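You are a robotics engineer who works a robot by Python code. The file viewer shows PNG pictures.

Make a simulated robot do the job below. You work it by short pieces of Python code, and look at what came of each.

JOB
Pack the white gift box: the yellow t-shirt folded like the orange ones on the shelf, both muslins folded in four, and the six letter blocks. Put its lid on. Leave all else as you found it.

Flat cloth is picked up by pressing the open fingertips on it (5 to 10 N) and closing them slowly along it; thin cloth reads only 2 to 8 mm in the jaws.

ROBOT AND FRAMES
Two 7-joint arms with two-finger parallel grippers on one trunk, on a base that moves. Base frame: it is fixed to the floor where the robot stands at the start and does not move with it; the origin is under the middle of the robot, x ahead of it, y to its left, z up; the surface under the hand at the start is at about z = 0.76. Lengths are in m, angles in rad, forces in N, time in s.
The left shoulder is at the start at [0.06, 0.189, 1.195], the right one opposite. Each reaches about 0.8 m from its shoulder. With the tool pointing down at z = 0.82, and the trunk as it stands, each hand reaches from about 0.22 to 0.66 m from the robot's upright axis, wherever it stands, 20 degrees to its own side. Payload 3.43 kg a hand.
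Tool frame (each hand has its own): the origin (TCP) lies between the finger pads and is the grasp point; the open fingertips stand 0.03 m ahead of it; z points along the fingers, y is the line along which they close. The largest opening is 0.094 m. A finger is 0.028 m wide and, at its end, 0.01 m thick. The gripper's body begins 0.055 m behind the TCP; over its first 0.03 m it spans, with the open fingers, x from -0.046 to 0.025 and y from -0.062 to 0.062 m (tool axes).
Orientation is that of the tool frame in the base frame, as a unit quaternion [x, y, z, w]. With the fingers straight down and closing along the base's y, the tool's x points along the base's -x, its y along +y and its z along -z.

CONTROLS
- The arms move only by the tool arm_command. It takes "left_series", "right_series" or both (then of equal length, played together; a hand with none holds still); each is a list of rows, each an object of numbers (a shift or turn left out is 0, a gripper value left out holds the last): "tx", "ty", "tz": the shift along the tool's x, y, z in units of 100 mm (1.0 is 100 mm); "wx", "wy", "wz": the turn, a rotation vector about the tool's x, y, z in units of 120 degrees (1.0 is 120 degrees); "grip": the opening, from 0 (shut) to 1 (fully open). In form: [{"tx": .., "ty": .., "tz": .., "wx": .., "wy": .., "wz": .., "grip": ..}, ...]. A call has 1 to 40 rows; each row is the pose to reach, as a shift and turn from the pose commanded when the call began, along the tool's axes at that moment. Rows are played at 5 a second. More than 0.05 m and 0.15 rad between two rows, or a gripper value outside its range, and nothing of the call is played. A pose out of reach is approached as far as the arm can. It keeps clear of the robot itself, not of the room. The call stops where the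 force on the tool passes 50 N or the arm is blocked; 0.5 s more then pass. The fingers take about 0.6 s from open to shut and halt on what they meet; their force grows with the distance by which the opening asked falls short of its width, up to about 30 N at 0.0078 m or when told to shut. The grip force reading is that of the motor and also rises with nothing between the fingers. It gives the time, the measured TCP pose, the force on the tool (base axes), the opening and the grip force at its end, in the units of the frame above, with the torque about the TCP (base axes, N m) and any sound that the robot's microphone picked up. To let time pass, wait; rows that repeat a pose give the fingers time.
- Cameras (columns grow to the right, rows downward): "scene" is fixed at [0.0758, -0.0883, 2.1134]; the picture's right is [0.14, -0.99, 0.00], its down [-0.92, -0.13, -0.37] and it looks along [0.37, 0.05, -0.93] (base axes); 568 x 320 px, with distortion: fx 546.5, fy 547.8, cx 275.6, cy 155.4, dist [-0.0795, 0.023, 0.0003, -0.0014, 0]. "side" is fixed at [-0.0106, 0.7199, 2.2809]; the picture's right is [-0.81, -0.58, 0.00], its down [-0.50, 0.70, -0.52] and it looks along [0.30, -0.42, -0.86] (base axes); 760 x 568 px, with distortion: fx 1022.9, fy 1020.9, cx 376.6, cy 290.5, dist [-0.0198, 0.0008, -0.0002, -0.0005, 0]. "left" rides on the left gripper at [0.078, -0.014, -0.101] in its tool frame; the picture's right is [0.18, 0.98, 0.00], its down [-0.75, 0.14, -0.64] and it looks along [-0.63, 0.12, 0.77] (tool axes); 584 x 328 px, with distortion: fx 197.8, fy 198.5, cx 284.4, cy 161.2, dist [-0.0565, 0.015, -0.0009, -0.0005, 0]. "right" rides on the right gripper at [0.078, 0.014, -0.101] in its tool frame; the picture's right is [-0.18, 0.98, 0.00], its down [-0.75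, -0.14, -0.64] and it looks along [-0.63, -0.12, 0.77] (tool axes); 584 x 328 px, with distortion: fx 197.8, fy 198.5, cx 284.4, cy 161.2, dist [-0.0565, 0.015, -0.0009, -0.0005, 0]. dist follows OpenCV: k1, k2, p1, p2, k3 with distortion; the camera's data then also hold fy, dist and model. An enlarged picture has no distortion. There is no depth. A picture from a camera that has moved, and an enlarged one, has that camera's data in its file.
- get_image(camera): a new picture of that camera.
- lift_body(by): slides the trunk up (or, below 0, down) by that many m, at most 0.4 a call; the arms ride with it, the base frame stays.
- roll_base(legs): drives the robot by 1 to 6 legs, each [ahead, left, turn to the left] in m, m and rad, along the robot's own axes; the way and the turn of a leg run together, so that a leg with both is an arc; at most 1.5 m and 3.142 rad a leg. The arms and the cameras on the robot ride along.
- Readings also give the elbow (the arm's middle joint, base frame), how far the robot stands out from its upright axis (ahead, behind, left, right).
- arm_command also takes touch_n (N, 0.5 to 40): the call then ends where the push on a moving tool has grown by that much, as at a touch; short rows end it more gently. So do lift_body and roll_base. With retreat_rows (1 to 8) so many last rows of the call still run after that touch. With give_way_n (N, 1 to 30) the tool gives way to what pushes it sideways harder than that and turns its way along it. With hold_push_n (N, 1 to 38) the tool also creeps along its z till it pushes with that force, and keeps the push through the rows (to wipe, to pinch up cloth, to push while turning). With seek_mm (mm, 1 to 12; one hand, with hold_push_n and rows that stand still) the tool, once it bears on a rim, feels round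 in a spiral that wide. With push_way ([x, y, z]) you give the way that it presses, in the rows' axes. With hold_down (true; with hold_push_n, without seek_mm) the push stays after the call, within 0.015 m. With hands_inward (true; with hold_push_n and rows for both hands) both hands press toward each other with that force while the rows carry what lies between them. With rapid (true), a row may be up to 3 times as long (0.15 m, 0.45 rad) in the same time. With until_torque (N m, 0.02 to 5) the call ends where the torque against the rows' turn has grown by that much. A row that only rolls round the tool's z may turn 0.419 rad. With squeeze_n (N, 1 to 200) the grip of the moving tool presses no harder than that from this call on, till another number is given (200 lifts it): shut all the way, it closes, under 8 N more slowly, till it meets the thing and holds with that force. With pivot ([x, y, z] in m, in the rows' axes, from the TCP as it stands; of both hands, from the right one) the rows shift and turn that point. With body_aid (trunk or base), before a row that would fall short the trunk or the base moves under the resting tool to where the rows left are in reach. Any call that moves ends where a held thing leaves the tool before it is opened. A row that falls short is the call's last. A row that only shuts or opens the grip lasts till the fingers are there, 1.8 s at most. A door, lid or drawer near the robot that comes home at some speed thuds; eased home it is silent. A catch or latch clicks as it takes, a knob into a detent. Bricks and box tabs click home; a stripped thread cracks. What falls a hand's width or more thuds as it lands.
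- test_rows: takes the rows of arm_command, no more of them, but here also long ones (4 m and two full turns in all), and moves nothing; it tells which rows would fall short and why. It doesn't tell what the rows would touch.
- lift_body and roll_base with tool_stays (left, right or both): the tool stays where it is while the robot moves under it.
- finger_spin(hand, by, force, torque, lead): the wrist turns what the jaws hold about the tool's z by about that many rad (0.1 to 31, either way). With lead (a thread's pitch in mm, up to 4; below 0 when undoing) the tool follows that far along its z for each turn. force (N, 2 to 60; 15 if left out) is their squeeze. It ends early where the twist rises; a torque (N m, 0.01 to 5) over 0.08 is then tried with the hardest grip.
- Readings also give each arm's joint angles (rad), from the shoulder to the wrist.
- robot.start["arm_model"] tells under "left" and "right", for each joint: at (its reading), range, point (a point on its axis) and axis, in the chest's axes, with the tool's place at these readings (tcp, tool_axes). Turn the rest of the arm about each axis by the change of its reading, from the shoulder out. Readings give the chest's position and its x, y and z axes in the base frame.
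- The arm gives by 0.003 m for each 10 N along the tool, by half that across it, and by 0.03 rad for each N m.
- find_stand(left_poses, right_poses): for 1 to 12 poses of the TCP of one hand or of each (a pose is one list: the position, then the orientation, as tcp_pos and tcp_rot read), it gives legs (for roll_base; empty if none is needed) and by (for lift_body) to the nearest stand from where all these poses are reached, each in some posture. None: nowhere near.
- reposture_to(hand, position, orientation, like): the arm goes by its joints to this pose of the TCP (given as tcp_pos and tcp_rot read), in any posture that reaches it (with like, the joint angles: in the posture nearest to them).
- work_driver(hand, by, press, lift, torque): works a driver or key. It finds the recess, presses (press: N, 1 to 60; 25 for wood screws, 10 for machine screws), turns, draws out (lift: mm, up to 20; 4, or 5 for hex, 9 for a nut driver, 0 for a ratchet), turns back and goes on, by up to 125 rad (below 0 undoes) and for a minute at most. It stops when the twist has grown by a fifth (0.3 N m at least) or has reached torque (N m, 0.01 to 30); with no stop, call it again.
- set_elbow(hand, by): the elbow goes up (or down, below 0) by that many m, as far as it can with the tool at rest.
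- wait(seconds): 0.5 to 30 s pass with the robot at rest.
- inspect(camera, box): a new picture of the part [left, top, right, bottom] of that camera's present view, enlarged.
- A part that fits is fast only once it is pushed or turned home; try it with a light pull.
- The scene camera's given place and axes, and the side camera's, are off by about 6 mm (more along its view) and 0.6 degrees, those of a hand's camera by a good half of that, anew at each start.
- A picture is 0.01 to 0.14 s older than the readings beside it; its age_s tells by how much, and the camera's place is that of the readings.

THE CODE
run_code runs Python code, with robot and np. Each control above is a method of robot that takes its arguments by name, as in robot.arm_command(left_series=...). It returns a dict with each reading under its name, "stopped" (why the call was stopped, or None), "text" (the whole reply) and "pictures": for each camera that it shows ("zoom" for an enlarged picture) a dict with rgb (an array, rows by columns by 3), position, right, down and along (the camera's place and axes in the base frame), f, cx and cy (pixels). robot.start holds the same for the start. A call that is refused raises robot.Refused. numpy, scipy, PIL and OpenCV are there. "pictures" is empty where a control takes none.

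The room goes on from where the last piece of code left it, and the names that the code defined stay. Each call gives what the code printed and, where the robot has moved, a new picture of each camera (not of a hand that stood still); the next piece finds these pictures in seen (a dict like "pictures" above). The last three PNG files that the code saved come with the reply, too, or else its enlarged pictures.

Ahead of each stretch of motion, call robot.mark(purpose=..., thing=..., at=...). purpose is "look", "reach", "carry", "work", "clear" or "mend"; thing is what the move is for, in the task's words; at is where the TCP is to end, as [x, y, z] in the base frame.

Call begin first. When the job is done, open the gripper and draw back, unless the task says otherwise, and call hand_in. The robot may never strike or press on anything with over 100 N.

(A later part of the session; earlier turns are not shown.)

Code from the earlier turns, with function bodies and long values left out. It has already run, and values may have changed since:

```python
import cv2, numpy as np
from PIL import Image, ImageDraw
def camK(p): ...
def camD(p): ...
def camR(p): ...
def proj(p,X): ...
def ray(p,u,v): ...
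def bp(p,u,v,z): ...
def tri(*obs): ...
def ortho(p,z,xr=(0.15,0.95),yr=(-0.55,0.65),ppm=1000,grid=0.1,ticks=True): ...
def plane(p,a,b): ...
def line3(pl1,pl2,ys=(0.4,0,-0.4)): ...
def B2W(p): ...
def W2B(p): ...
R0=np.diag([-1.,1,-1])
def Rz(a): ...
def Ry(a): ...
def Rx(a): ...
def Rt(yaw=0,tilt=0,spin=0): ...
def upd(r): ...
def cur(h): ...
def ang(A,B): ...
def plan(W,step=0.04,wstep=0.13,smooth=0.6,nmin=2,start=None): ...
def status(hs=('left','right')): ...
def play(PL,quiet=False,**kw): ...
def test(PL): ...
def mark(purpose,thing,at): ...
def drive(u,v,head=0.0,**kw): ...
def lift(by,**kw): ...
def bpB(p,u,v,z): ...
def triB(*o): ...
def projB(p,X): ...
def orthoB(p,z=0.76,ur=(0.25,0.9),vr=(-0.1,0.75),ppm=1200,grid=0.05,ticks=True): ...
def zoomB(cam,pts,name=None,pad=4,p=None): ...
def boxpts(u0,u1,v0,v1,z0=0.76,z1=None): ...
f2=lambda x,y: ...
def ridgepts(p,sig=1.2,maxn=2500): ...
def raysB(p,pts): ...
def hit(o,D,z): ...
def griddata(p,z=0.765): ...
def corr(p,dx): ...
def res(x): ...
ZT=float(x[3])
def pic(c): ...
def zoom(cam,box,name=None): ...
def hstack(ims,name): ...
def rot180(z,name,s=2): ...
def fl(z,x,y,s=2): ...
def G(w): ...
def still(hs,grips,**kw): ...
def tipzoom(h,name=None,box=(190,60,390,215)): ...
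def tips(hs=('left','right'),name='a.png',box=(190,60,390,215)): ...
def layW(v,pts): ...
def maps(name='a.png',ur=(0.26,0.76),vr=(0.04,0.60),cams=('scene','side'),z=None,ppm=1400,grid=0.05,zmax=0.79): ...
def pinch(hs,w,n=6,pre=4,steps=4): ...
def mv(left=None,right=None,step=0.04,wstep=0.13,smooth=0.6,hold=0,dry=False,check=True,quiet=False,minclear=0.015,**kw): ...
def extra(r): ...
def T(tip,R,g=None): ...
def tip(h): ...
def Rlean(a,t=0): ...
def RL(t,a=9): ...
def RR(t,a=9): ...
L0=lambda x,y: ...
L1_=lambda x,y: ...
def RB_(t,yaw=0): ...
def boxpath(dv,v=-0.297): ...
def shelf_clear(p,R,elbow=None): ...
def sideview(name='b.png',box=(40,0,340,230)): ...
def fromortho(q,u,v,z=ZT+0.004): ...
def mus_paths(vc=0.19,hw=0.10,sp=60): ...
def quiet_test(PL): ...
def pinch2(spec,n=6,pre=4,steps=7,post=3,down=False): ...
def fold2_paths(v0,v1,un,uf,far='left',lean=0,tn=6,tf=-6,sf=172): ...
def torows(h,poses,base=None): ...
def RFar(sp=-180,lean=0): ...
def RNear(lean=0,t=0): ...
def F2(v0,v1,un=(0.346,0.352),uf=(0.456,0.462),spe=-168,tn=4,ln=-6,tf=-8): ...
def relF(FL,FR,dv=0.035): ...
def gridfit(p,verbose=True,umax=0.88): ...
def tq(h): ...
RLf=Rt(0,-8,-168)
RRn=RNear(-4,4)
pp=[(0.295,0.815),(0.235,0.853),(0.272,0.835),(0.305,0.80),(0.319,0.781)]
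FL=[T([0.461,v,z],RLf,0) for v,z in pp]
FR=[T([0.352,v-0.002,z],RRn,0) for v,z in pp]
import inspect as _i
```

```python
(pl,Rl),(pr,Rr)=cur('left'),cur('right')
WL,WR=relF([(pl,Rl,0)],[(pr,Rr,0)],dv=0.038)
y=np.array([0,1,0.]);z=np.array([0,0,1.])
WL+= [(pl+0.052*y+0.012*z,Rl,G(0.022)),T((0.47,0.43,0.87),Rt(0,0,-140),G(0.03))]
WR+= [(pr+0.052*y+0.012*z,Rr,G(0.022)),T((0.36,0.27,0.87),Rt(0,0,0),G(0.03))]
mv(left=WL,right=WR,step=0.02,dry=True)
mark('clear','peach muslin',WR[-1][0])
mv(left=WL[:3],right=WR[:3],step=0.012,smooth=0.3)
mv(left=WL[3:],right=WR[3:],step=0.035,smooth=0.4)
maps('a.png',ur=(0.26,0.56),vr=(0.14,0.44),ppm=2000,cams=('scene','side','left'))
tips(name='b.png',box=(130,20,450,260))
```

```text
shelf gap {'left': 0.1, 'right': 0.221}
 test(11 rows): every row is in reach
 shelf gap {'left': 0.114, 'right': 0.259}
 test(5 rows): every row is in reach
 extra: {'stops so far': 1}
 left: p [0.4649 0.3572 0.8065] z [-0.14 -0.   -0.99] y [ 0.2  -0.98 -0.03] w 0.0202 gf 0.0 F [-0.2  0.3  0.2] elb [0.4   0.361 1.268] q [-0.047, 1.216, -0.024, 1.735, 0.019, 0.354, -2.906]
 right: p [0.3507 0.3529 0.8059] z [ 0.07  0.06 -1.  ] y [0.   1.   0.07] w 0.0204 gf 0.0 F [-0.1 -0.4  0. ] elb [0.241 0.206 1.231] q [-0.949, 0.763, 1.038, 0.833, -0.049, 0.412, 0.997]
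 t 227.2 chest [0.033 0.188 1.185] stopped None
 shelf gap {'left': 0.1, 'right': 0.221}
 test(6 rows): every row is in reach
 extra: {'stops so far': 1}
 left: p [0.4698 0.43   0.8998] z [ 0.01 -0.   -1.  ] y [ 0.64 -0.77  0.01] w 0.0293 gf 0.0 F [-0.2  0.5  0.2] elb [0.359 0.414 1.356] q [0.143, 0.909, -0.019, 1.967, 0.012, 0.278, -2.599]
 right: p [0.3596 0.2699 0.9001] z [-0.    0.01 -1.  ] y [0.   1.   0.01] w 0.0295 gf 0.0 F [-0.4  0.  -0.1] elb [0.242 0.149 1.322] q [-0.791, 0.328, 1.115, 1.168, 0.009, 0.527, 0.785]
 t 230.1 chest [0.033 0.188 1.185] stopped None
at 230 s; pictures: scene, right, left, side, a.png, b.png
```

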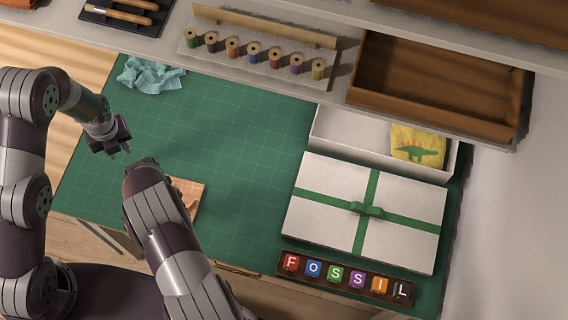

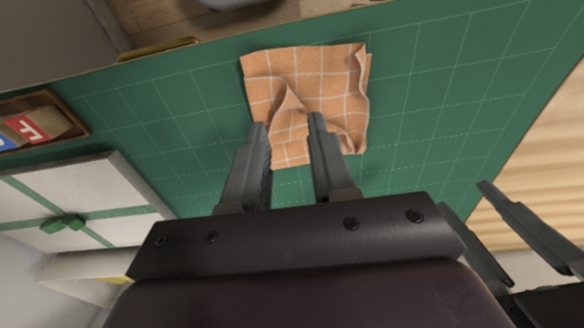

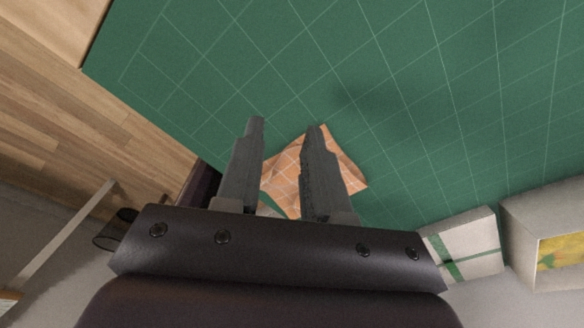

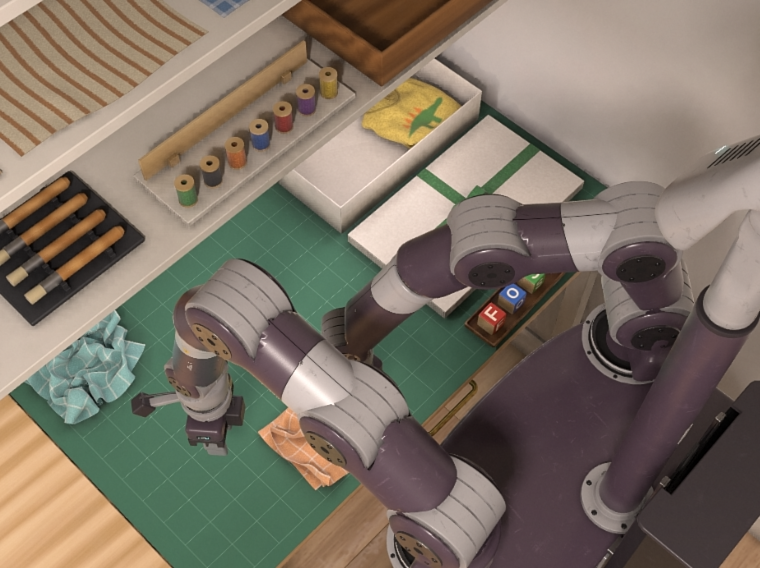

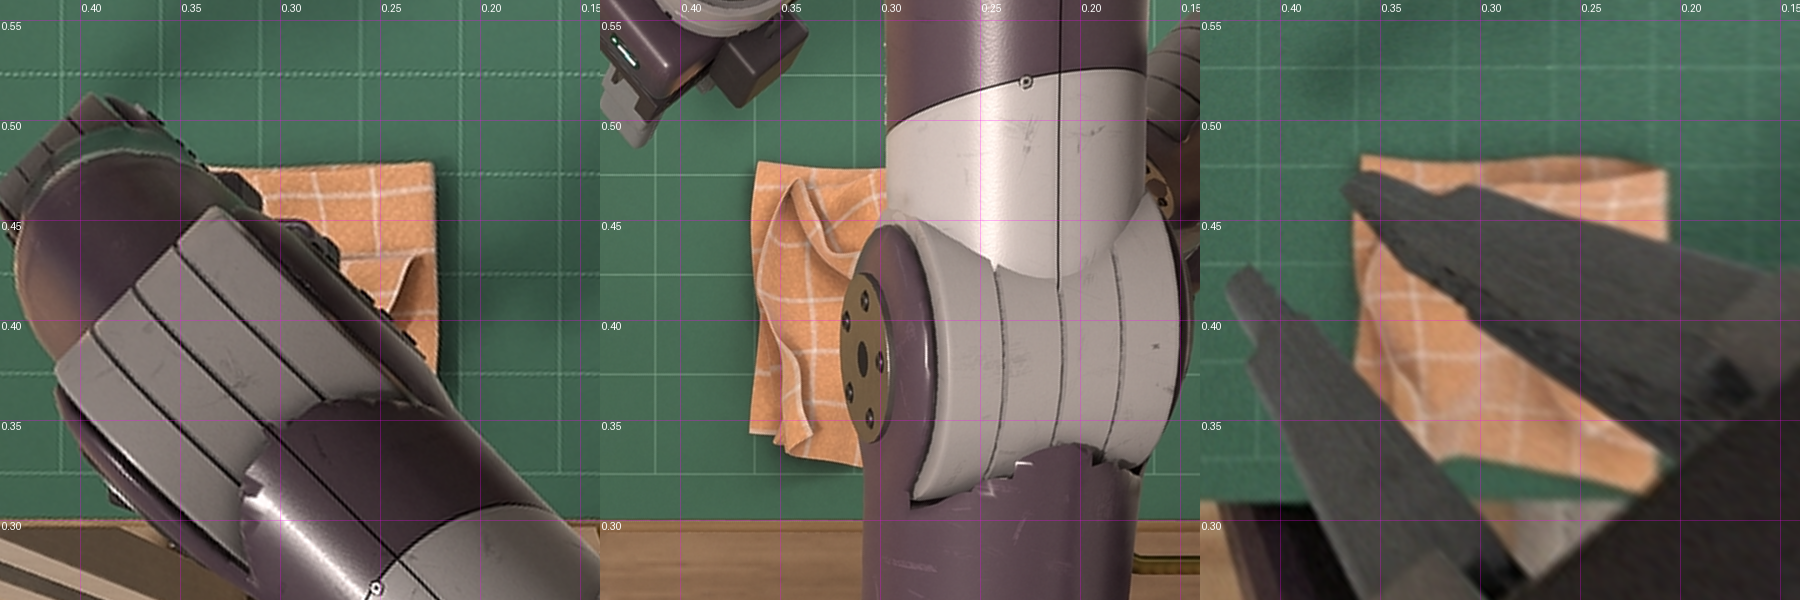

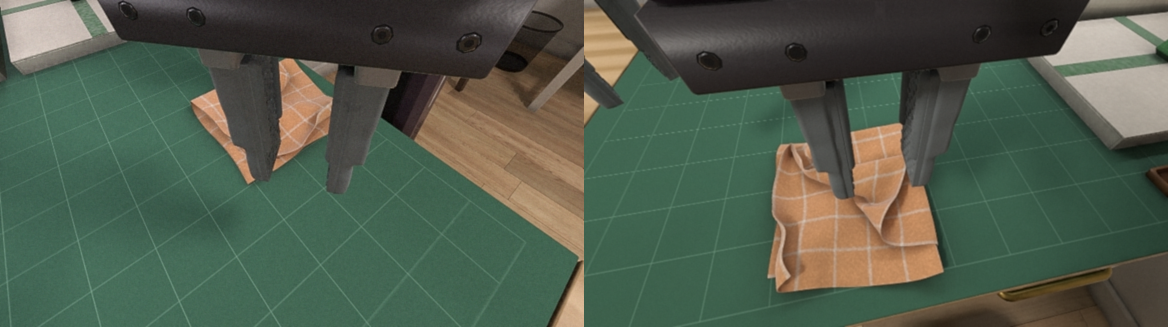

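```python
zr=zoom('right',(215,30,385,185));rot180(zr,'a.png',2)
zs=zoomB('scene',boxpts(0.33,0.49,0.19,0.33,ZT,0.80));Image.fromarray(zs['rgb']).save('b.png')
zl=zoom('left',(240,110,385,225));rot180(zl,'c.png',2)
print(zr['rgb'].shape,zs['rgb'].shape,zl['rgb'].shape)
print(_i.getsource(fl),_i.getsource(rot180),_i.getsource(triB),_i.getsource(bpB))
```

```text
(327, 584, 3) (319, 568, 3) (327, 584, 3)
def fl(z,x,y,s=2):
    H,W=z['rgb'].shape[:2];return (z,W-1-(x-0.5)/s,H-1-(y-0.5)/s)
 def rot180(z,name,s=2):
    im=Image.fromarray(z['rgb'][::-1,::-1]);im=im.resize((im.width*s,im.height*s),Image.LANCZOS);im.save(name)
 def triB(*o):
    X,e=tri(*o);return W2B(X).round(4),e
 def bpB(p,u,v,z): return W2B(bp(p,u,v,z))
at 230 s; pictures: a.png, b.png, c.png
```

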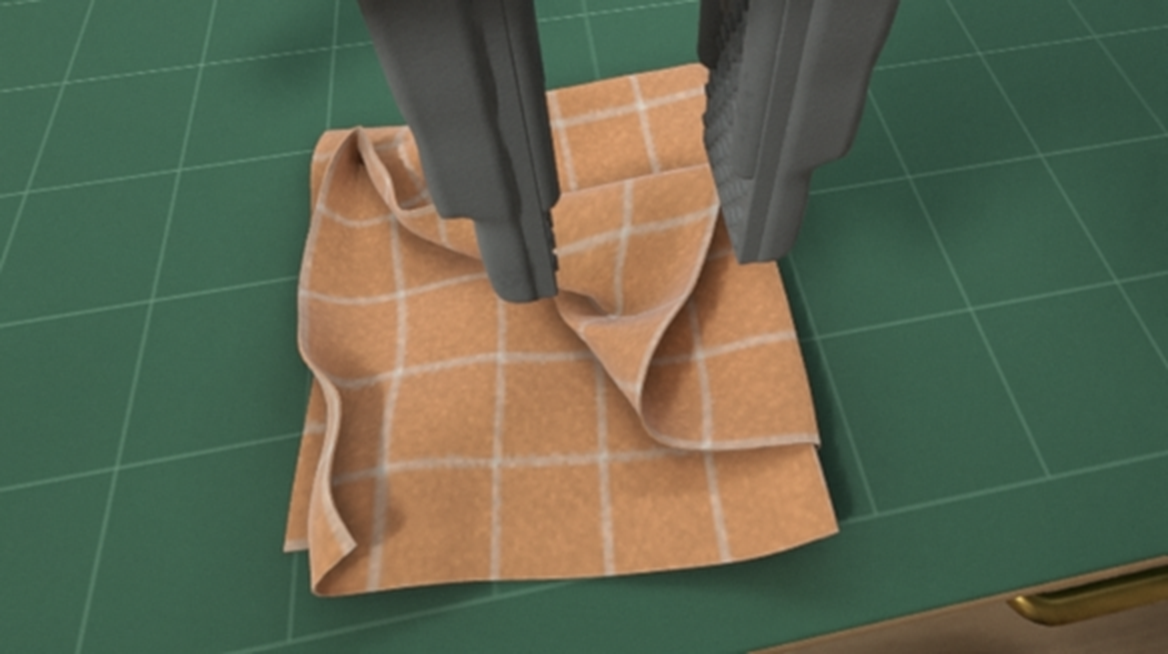

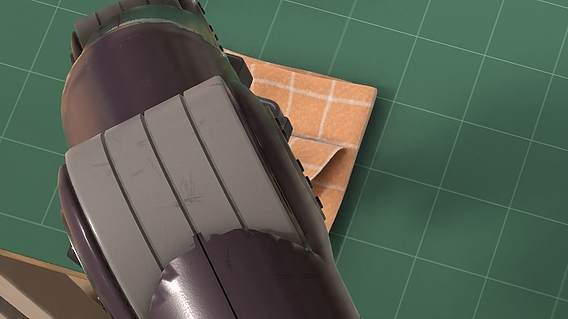

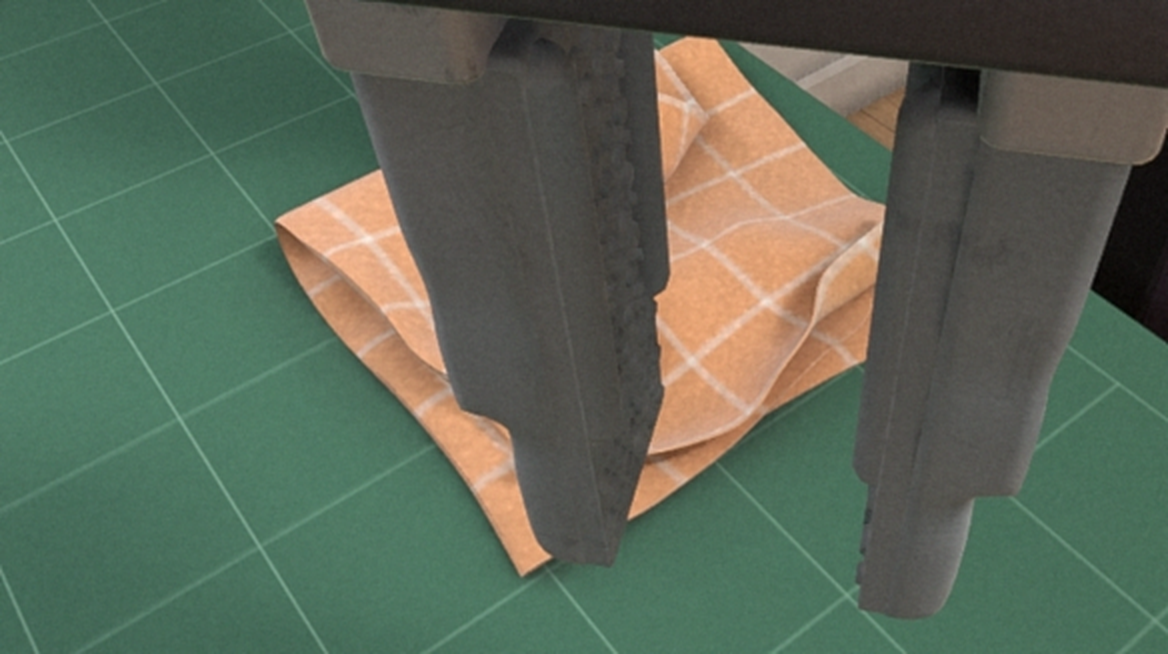

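```python
print('corner',triB((zs,349,148),fl(zr,722,165)))
print('far right corner',triB((zs,377,88),fl(zr,712,63),fl(zl,277,220)))
print('stripe x',triB((zs,331,98),fl(zr,641,106)))
print('stripe x2',triB((zs,291,89),fl(zr,558,122)))
print('flap edge stripe',triB((zs,336,163),fl(zr,717,207)))
print('flap top stripe',triB((zs,304,138),fl(zr,629,181)))
print('near right',triB(fl(zr,837,530),fl(zl,712,38)))
print('flap base',triB(fl(zr,640,400),fl(zl,705,115)))
for q in[(820,440),(640,410),(660,440),(585,325),(360,128),(400,212),(300,300),(352,547),(318,595),(286,550)]:
    print(q,bpB(*fl(zr,*q),0.779).round(3))
```

```text
corner (array([0.4321, 0.2277, 0.7733]), [0.0014, 0.0014])
far right corner (array([0.4761, 0.2213, 0.7783]), [0.0003, 0.0011, 0.0013])
stripe x (array([0.4614, 0.2506, 0.7756]), [0.0009, 0.0009])
stripe x2 (array([0.4603, 0.2799, 0.7746]), [0.0014, 0.0014])
flap edge stripe (array([0.42  , 0.2329, 0.7687]), [0.0004, 0.0004])
flap top stripe (array([0.43  , 0.2595, 0.7755]), [0.0019, 0.0019])
near right (array([0.3199, 0.2265, 0.7749]), [0.001, 0.001])
flap base (array([0.3571, 0.2701, 0.786 ]), [0.0007, 0.0007])
(820, 440) [0.34  0.226 0.779]
(640, 410) [0.356 0.271 0.779]
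(660, 440) [0.348 0.267 0.779]
(585, 325) [0.383 0.282 0.779]
(360, 128) [0.468 0.348 0.779]
(400, 212) [0.431 0.335 0.779]
(300, 300) [0.406 0.363 0.779]
(352, 547) [0.337 0.346 0.779]
(318, 595) [0.328 0.353 0.779]
(286, 550) [0.339 0.361 0.779]
at 230 s; pictures: none, as the robot has not moved
```

```python
Rf=Rt(0,0,29)
mark('reach','peach muslin (turned-back corner)',T((0.425,0.238,0.786),Rf)[0])
mv(left=[T((0.46,0.44,0.85),Rt(0,0,-112),G(0.045)),T((0.45,0.45,0.825),RL(0),G(0.05))],
   right=[T((0.415,0.242,0.83),Rf,G(0.046)),T((0.425,0.238,0.787),Rf,G(0.046))],step=0.03)
zr=zoom('right',(215,50,385,185));rot180(zr,'a.png',2)
zl=zoom('left',(215,100,365,220));rot180(zl,'b.png',2)
zs=zoomB('scene',boxpts(0.33,0.49,0.19,0.33,ZT,0.80));Image.fromarray(zs['rgb']).save('c.png')
```

```text
shelf gap {'left': 0.105, 'right': 0.168}
 test(9 rows): every row is in reach
 extra: {'stops so far': 1}
 left: p [0.4502 0.4541 0.855 ] z [-0.   -0.15 -0.99] y [ 1.    0.01 -0.01] w 0.0494 gf 0.1 F [-0.1  0.2  0.2] elb [0.368 0.46  1.318] q [0.295, 0.993, 0.079, 1.881, 0.555, 0.276, -2.396]
 right: p [0.4255 0.238  0.816 ] z [-0. -0. -1.] y [-0.49  0.87 -0.  ] w 0.0456 gf 0.1 F [-0.4 -0.4  0.1] elb [0.298 0.146 1.246] q [-0.625, 0.705, 1.033, 0.922, -0.005, 0.482, 0.122]
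 t 232.2 chest [0.033 0.188 1.185] stopped None
at 232 s; pictures: scene, right, left, side, a.png, b.png, c.png
```

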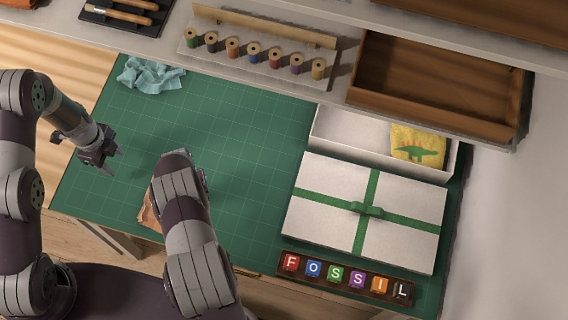

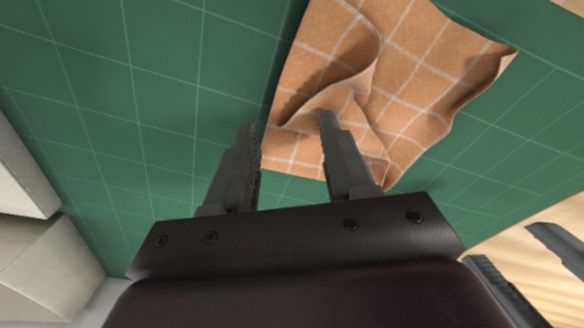

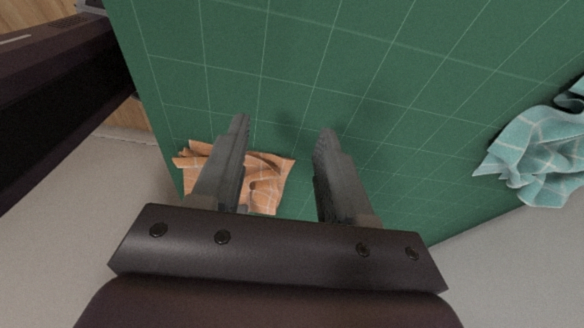

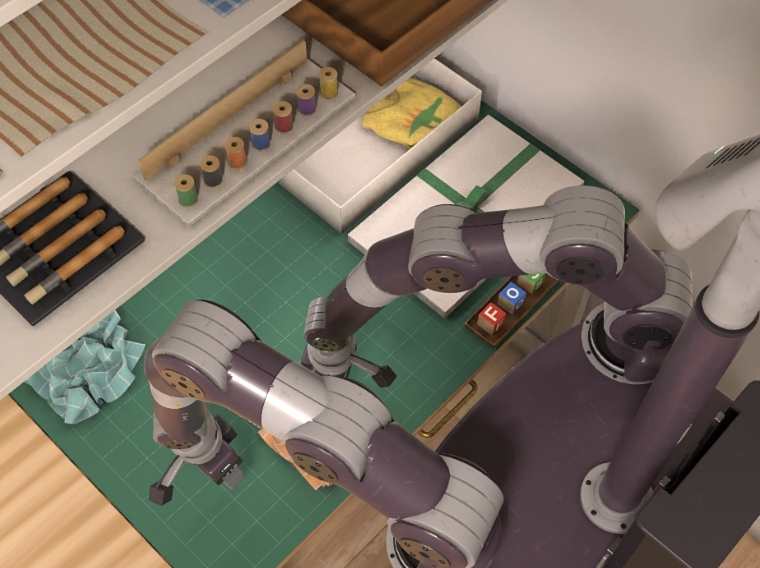

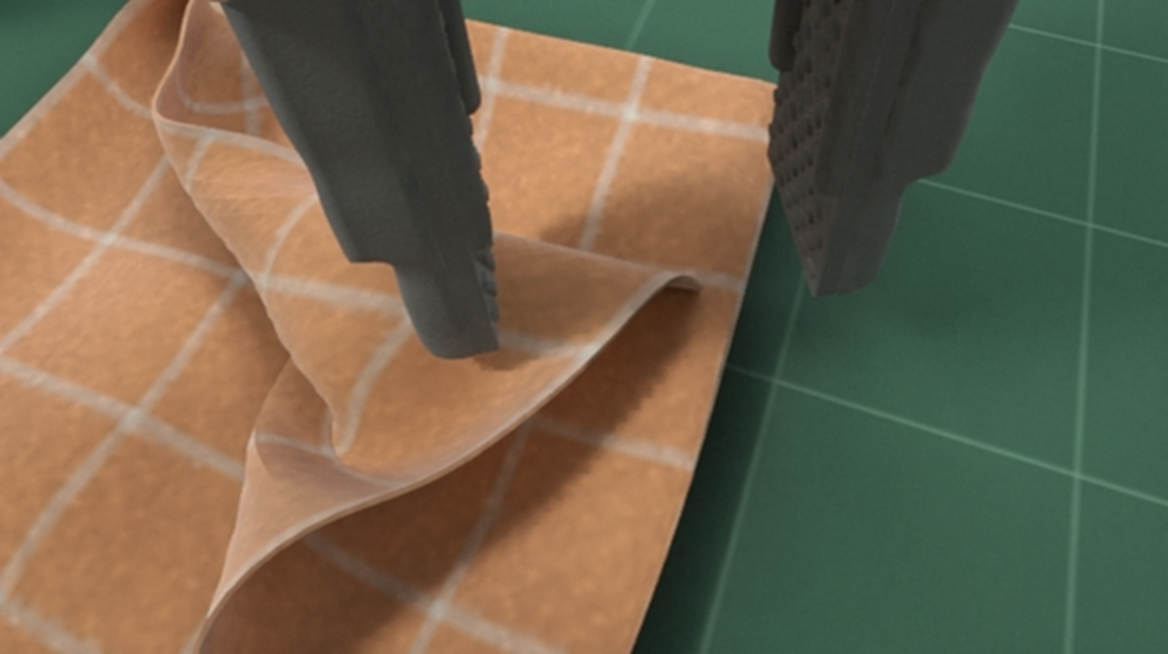

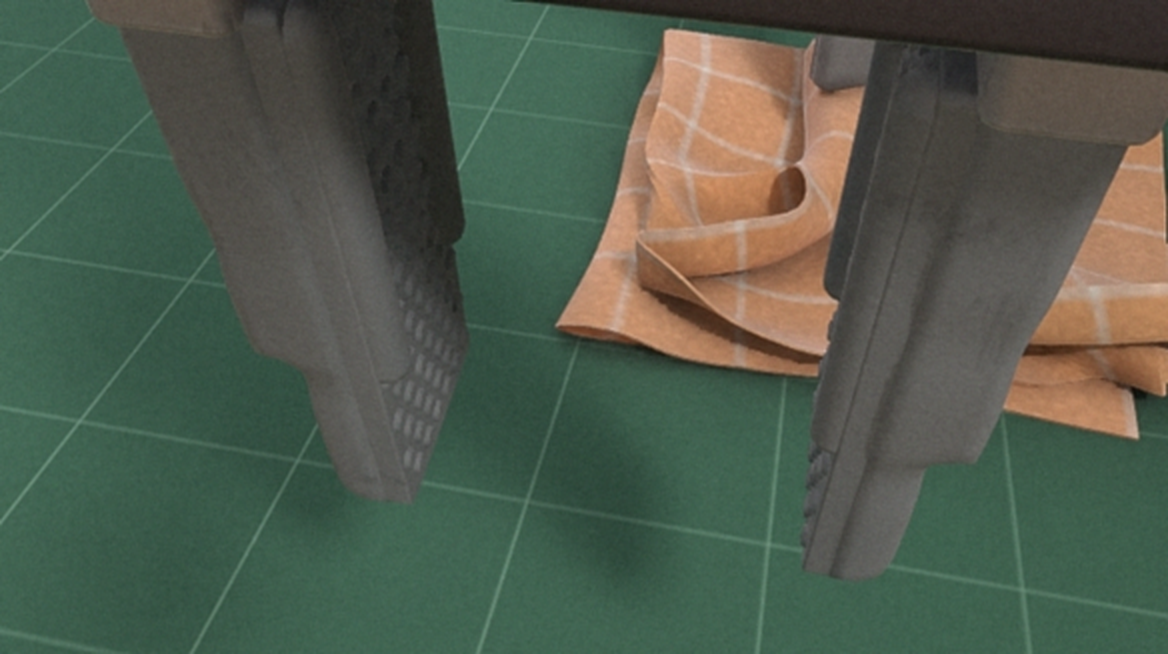

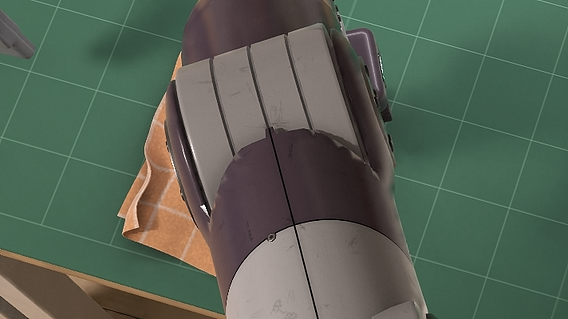

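```python
yv=Rf[:,1]
t0=np.array([0.425,0.238,0.7775]);t1=t0+0.009*yv
mark('reach','peach muslin (turned-back corner)',T(t1,Rf)[0])
W=[T(t0,Rf,G(0.046))]+[T(t0+(t1-t0)*f,Rf,G(0.046*(1-f))) for f in(0.17,0.33,0.5,0.67,0.83,1)]
PL={'right':[T((0.425,0.238,0.781),Rf,G(0.046)),W[0]]+W+[W[-1]]*3}
r=play(PL,False)
zr2=zoom('right',(215,50,385,185));rot180(zr2,'a.png',2)
zl=zoom('left',(215,100,365,220));rot180(zl,'b.png',2)
```

```text
extra: {'left_mean force': [-0.1, 0.31, 0.23], 'right_mean force': [-0.11, -0.24, 0.23], 'stops so far': 1}
 right: p [0.4208 0.2455 0.8086] z [ 0.  0. -1.] y [-0.49  0.87  0.  ] w 0.0 gf 23.3 F [-0.1 -0.3  0.2] elb [0.296 0.152 1.24 ] q [-0.646, 0.733, 1.028, 0.908, -0.002, 0.471, 0.141]
 t 234.7 chest [0.033 0.188 1.185] stopped None
at 235 s; pictures: scene, right, side, a.png, b.png
```

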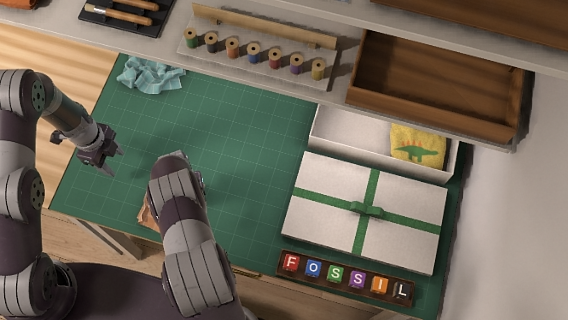

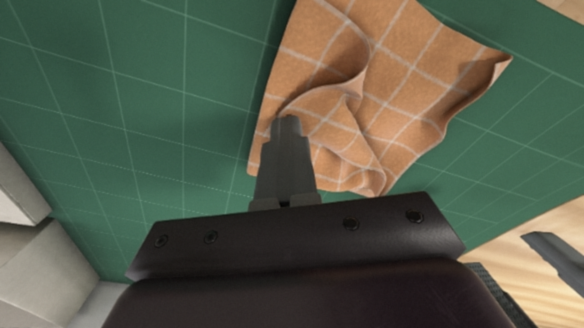

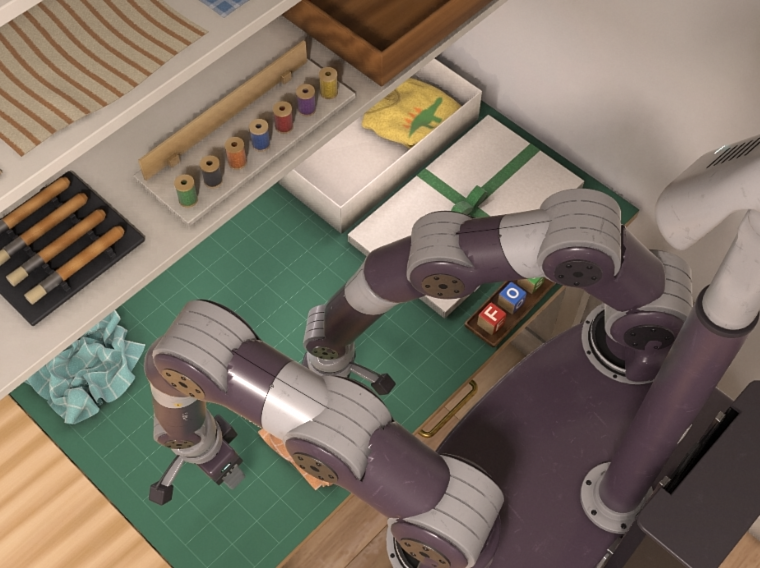

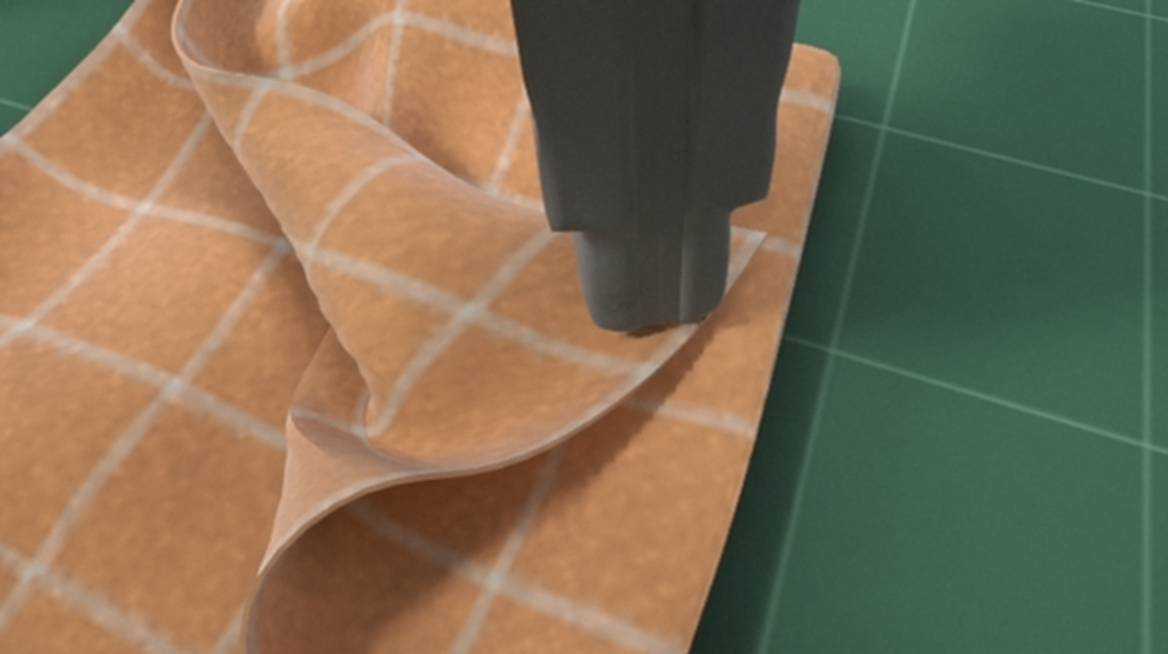

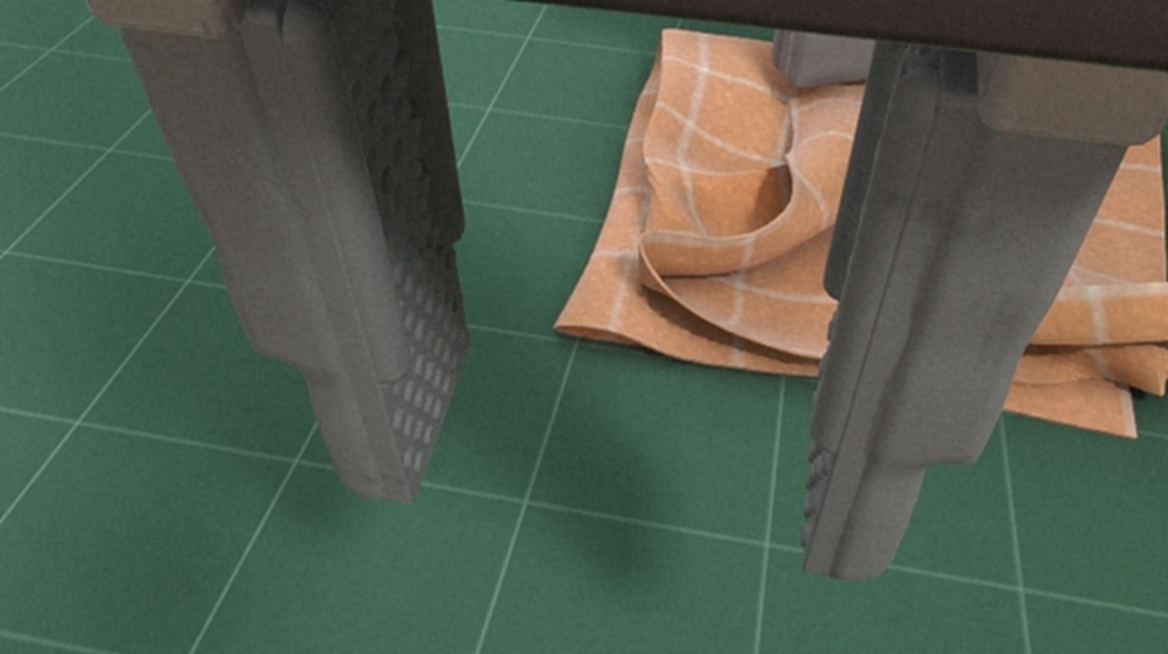

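```python
Rs=Rz(29)@Rx(15)@R0
dh=np.array([-np.sin(np.radians(29)),np.cos(np.radians(29)),0])
def TE(E,R,w): return T(np.array(E)+w/2*R[:,1],R,G(w))
E0=np.array([0.4365,0.2205,0.773]);E1=E0+0.023*dh
mark('mend','peach muslin (turned-back corner)',TE(E1,Rs,0)[0])
mv(right=[T((0.424,0.24,0.79),Rz(29)@Rx(5)@R0,G(0.015)),TE(E0+[0,0,0.012],Rs,0.04),TE(E0,Rs,0.04)],step=0.012,smooth=0.3)
zr2=zoom('right',(215,50,385,185));rot180(zr2,'a.png',2)
```

```text
shelf gap {'right': 0.146}
 test(5 rows): every row is in reach
 extra: {'stops so far': 1}
 right: p [0.4314 0.2312 0.8071] z [-0.12  0.23 -0.97] y [-0.47  0.84  0.26] w 0.0401 gf 0.0 F [-0.5 -0.4  0.2] elb [0.312 0.11  1.227] q [-0.473, 0.723, 1.127, 0.791, 0.504, 0.564, -0.469]
 t 236.1 chest [0.033 0.188 1.185] stopped None
at 236 s; pictures: scene, right, side, a.png
```

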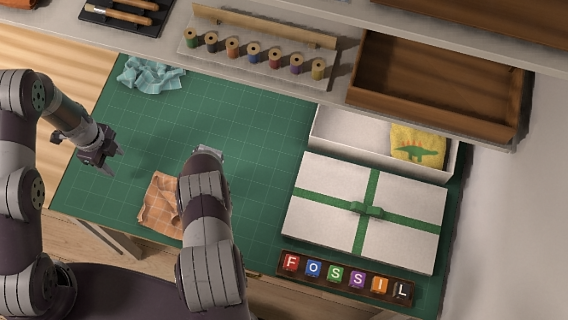

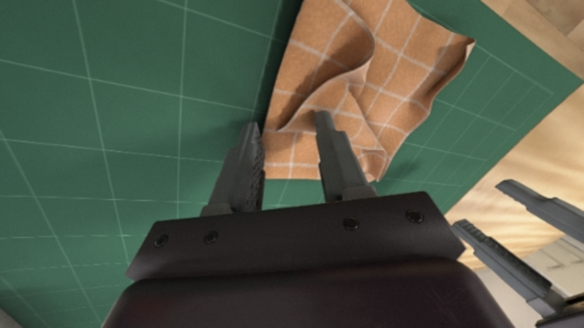

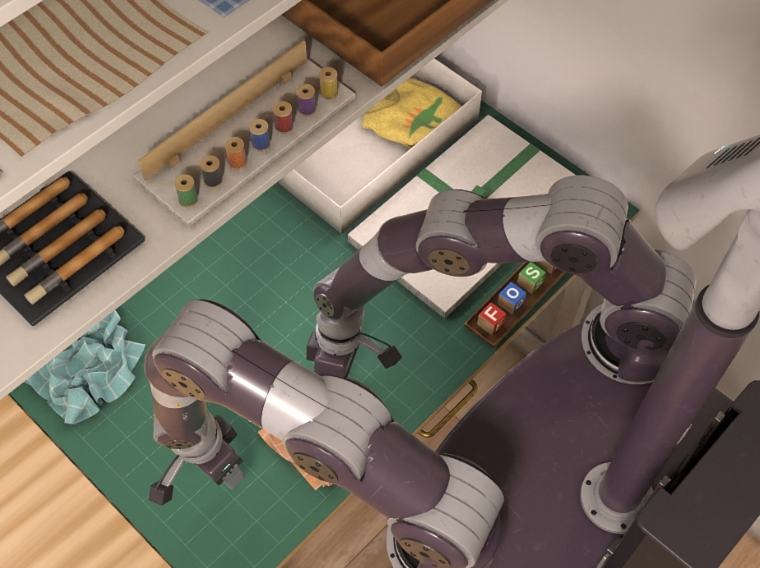

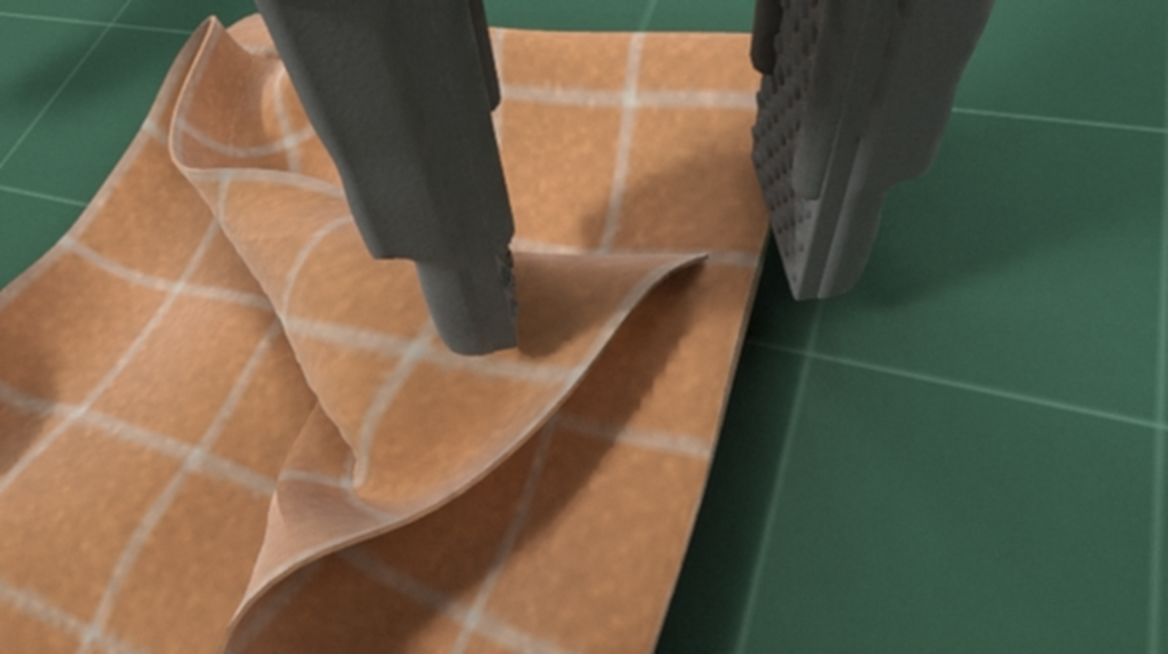

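```python
E1=E0+0.027*dh+np.array([0,0,-0.0005])
W=[TE(E0+(E1-E0)*f,Rs,w) for f,w in((0.15,0.037),(0.35,0.032),(0.55,0.026),(0.72,0.02),(0.85,0.013),(0.95,0.006),(1,0))]
r=play({'right':W+[W[-1]]*3},False)
zr2=zoom('right',(215,50,385,185));rot180(zr2,'a.png',2)
zl=zoom('left',(215,100,365,220));rot180(zl,'b.png',2)
```

```text
extra: {'left_mean force': [-0.09, 0.35, 0.19], 'right_mean force': [-0.65, -0.02, 1.18], 'stops so far': 1}
 right: p [0.4266 0.2371 0.8015] z [-0.12  0.23 -0.97] y [-0.47  0.84  0.26] w 0.0017 gf 29.5 F [-0.7 -0.1  1.5] elb [0.31  0.114 1.223] q [-0.489, 0.737, 1.133, 0.782, 0.524, 0.548, -0.475]
 t 238.8 chest [0.033 0.188 1.185] stopped None
at 239 s; pictures: scene, right, side, a.png, b.png
```

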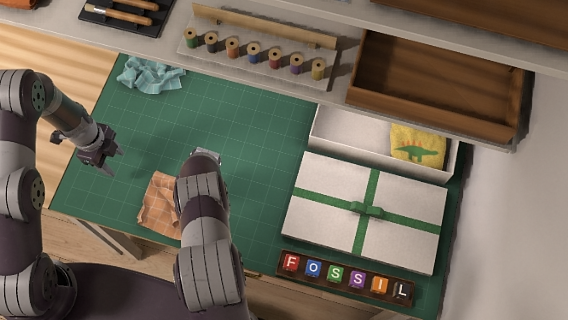

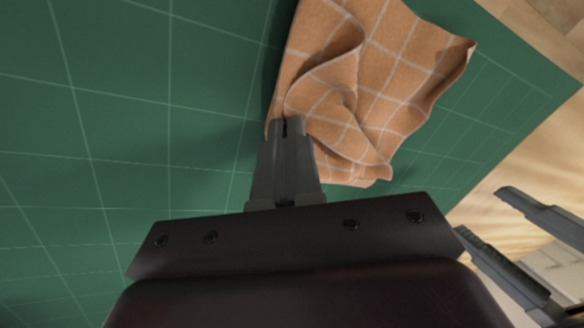

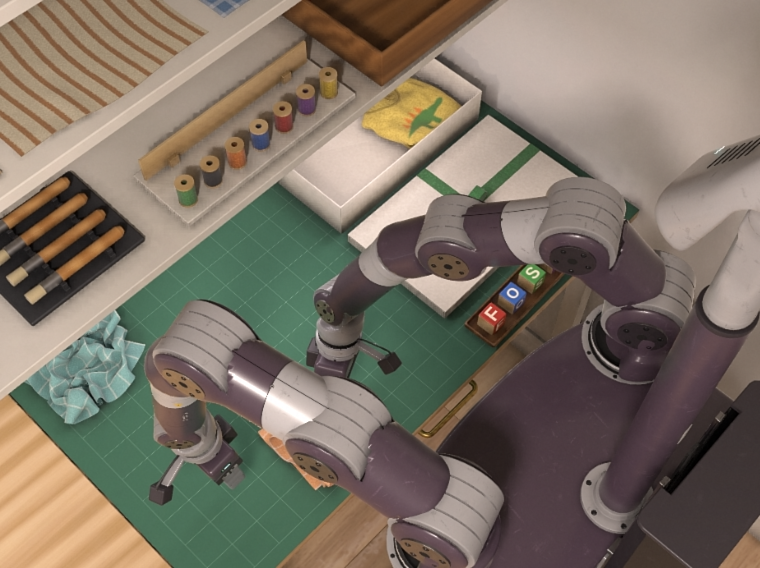

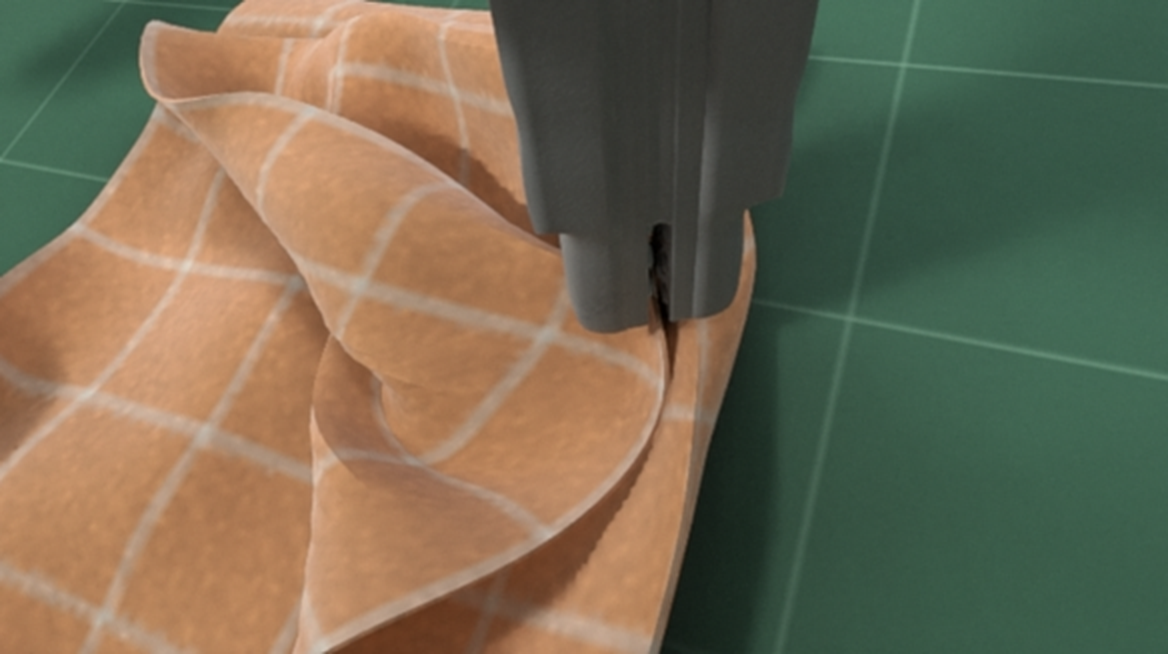

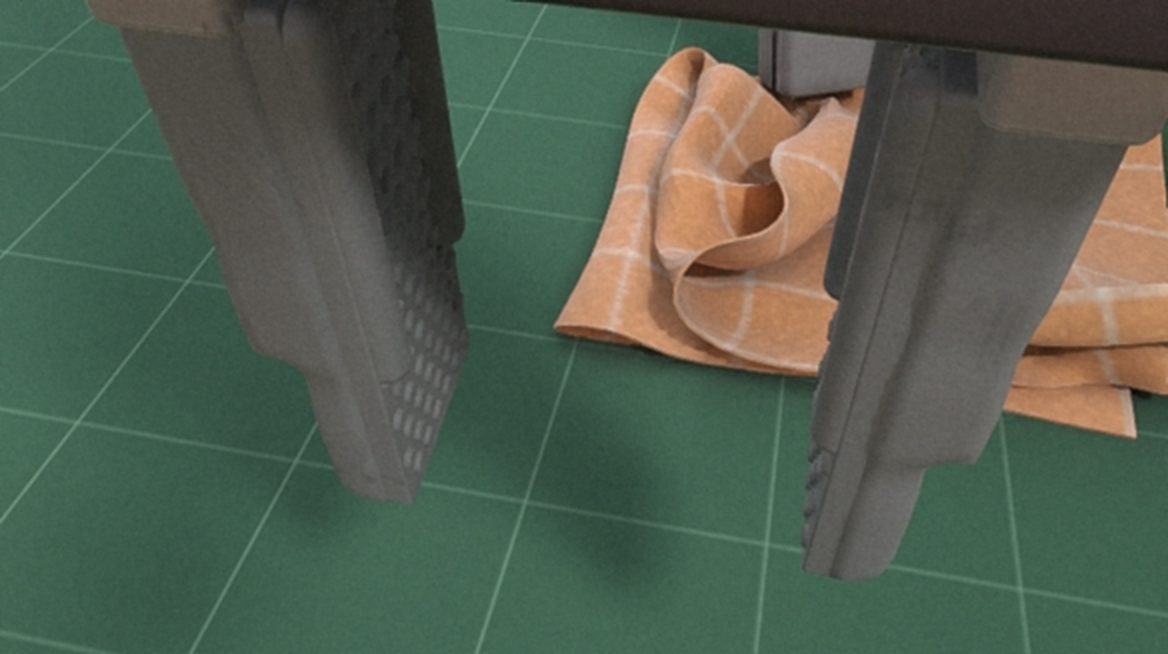

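```python
Re=Rz(29)@Rx(8)@R0
mark('work','peach muslin (turned-back corner)',T((0.362,0.345,0.782),Re)[0])
mv(left=[T((0.452,0.46,0.825),RL(0)),T((0.455,0.47,0.828),RL(0)),T((0.455,0.48,0.83),RL(0))],
   right=[T((0.417,0.256,0.80),Rs,0),T((0.398,0.29,0.815),Rs,0),T((0.375,0.325,0.80),Re,0)],step=0.02,smooth=0.5)
zr2=zoom('right',(205,40,405,200));rot180(zr2,'a.png',2)
maps('b.png',ur=(0.26,0.56),vr=(0.14,0.44),ppm=2000,cams=('scene','side','left'))
```

```text
shelf gap {'left': 0.13, 'right': 0.15}
 test(7 rows): every row is in reach
 extra: {'stops so far': 1}
 left: p [0.455  0.4847 0.8591] z [ 0.   -0.16 -0.99] y [ 1. -0.  0.] w 0.0494 gf 0.1 F [-0.1  0.3  0.3] elb [0.362 0.48  1.318] q [0.37, 1.011, 0.045, 1.843, 0.473, 0.332, -2.398]
 right: p [0.3774 0.3216 0.8291] z [-0.07  0.12 -0.99] y [-0.48  0.87  0.14] w 0.0017 gf 30.1 F [-0.5 -0.4 -0.3] elb [0.272 0.178 1.249] q [-0.784, 0.707, 1.009, 0.894, 0.274, 0.515, 0.042]
 t 240.7 chest [0.033 0.188 1.185] stopped None
at 241 s; pictures: scene, right, left, side, a.png, b.png
```

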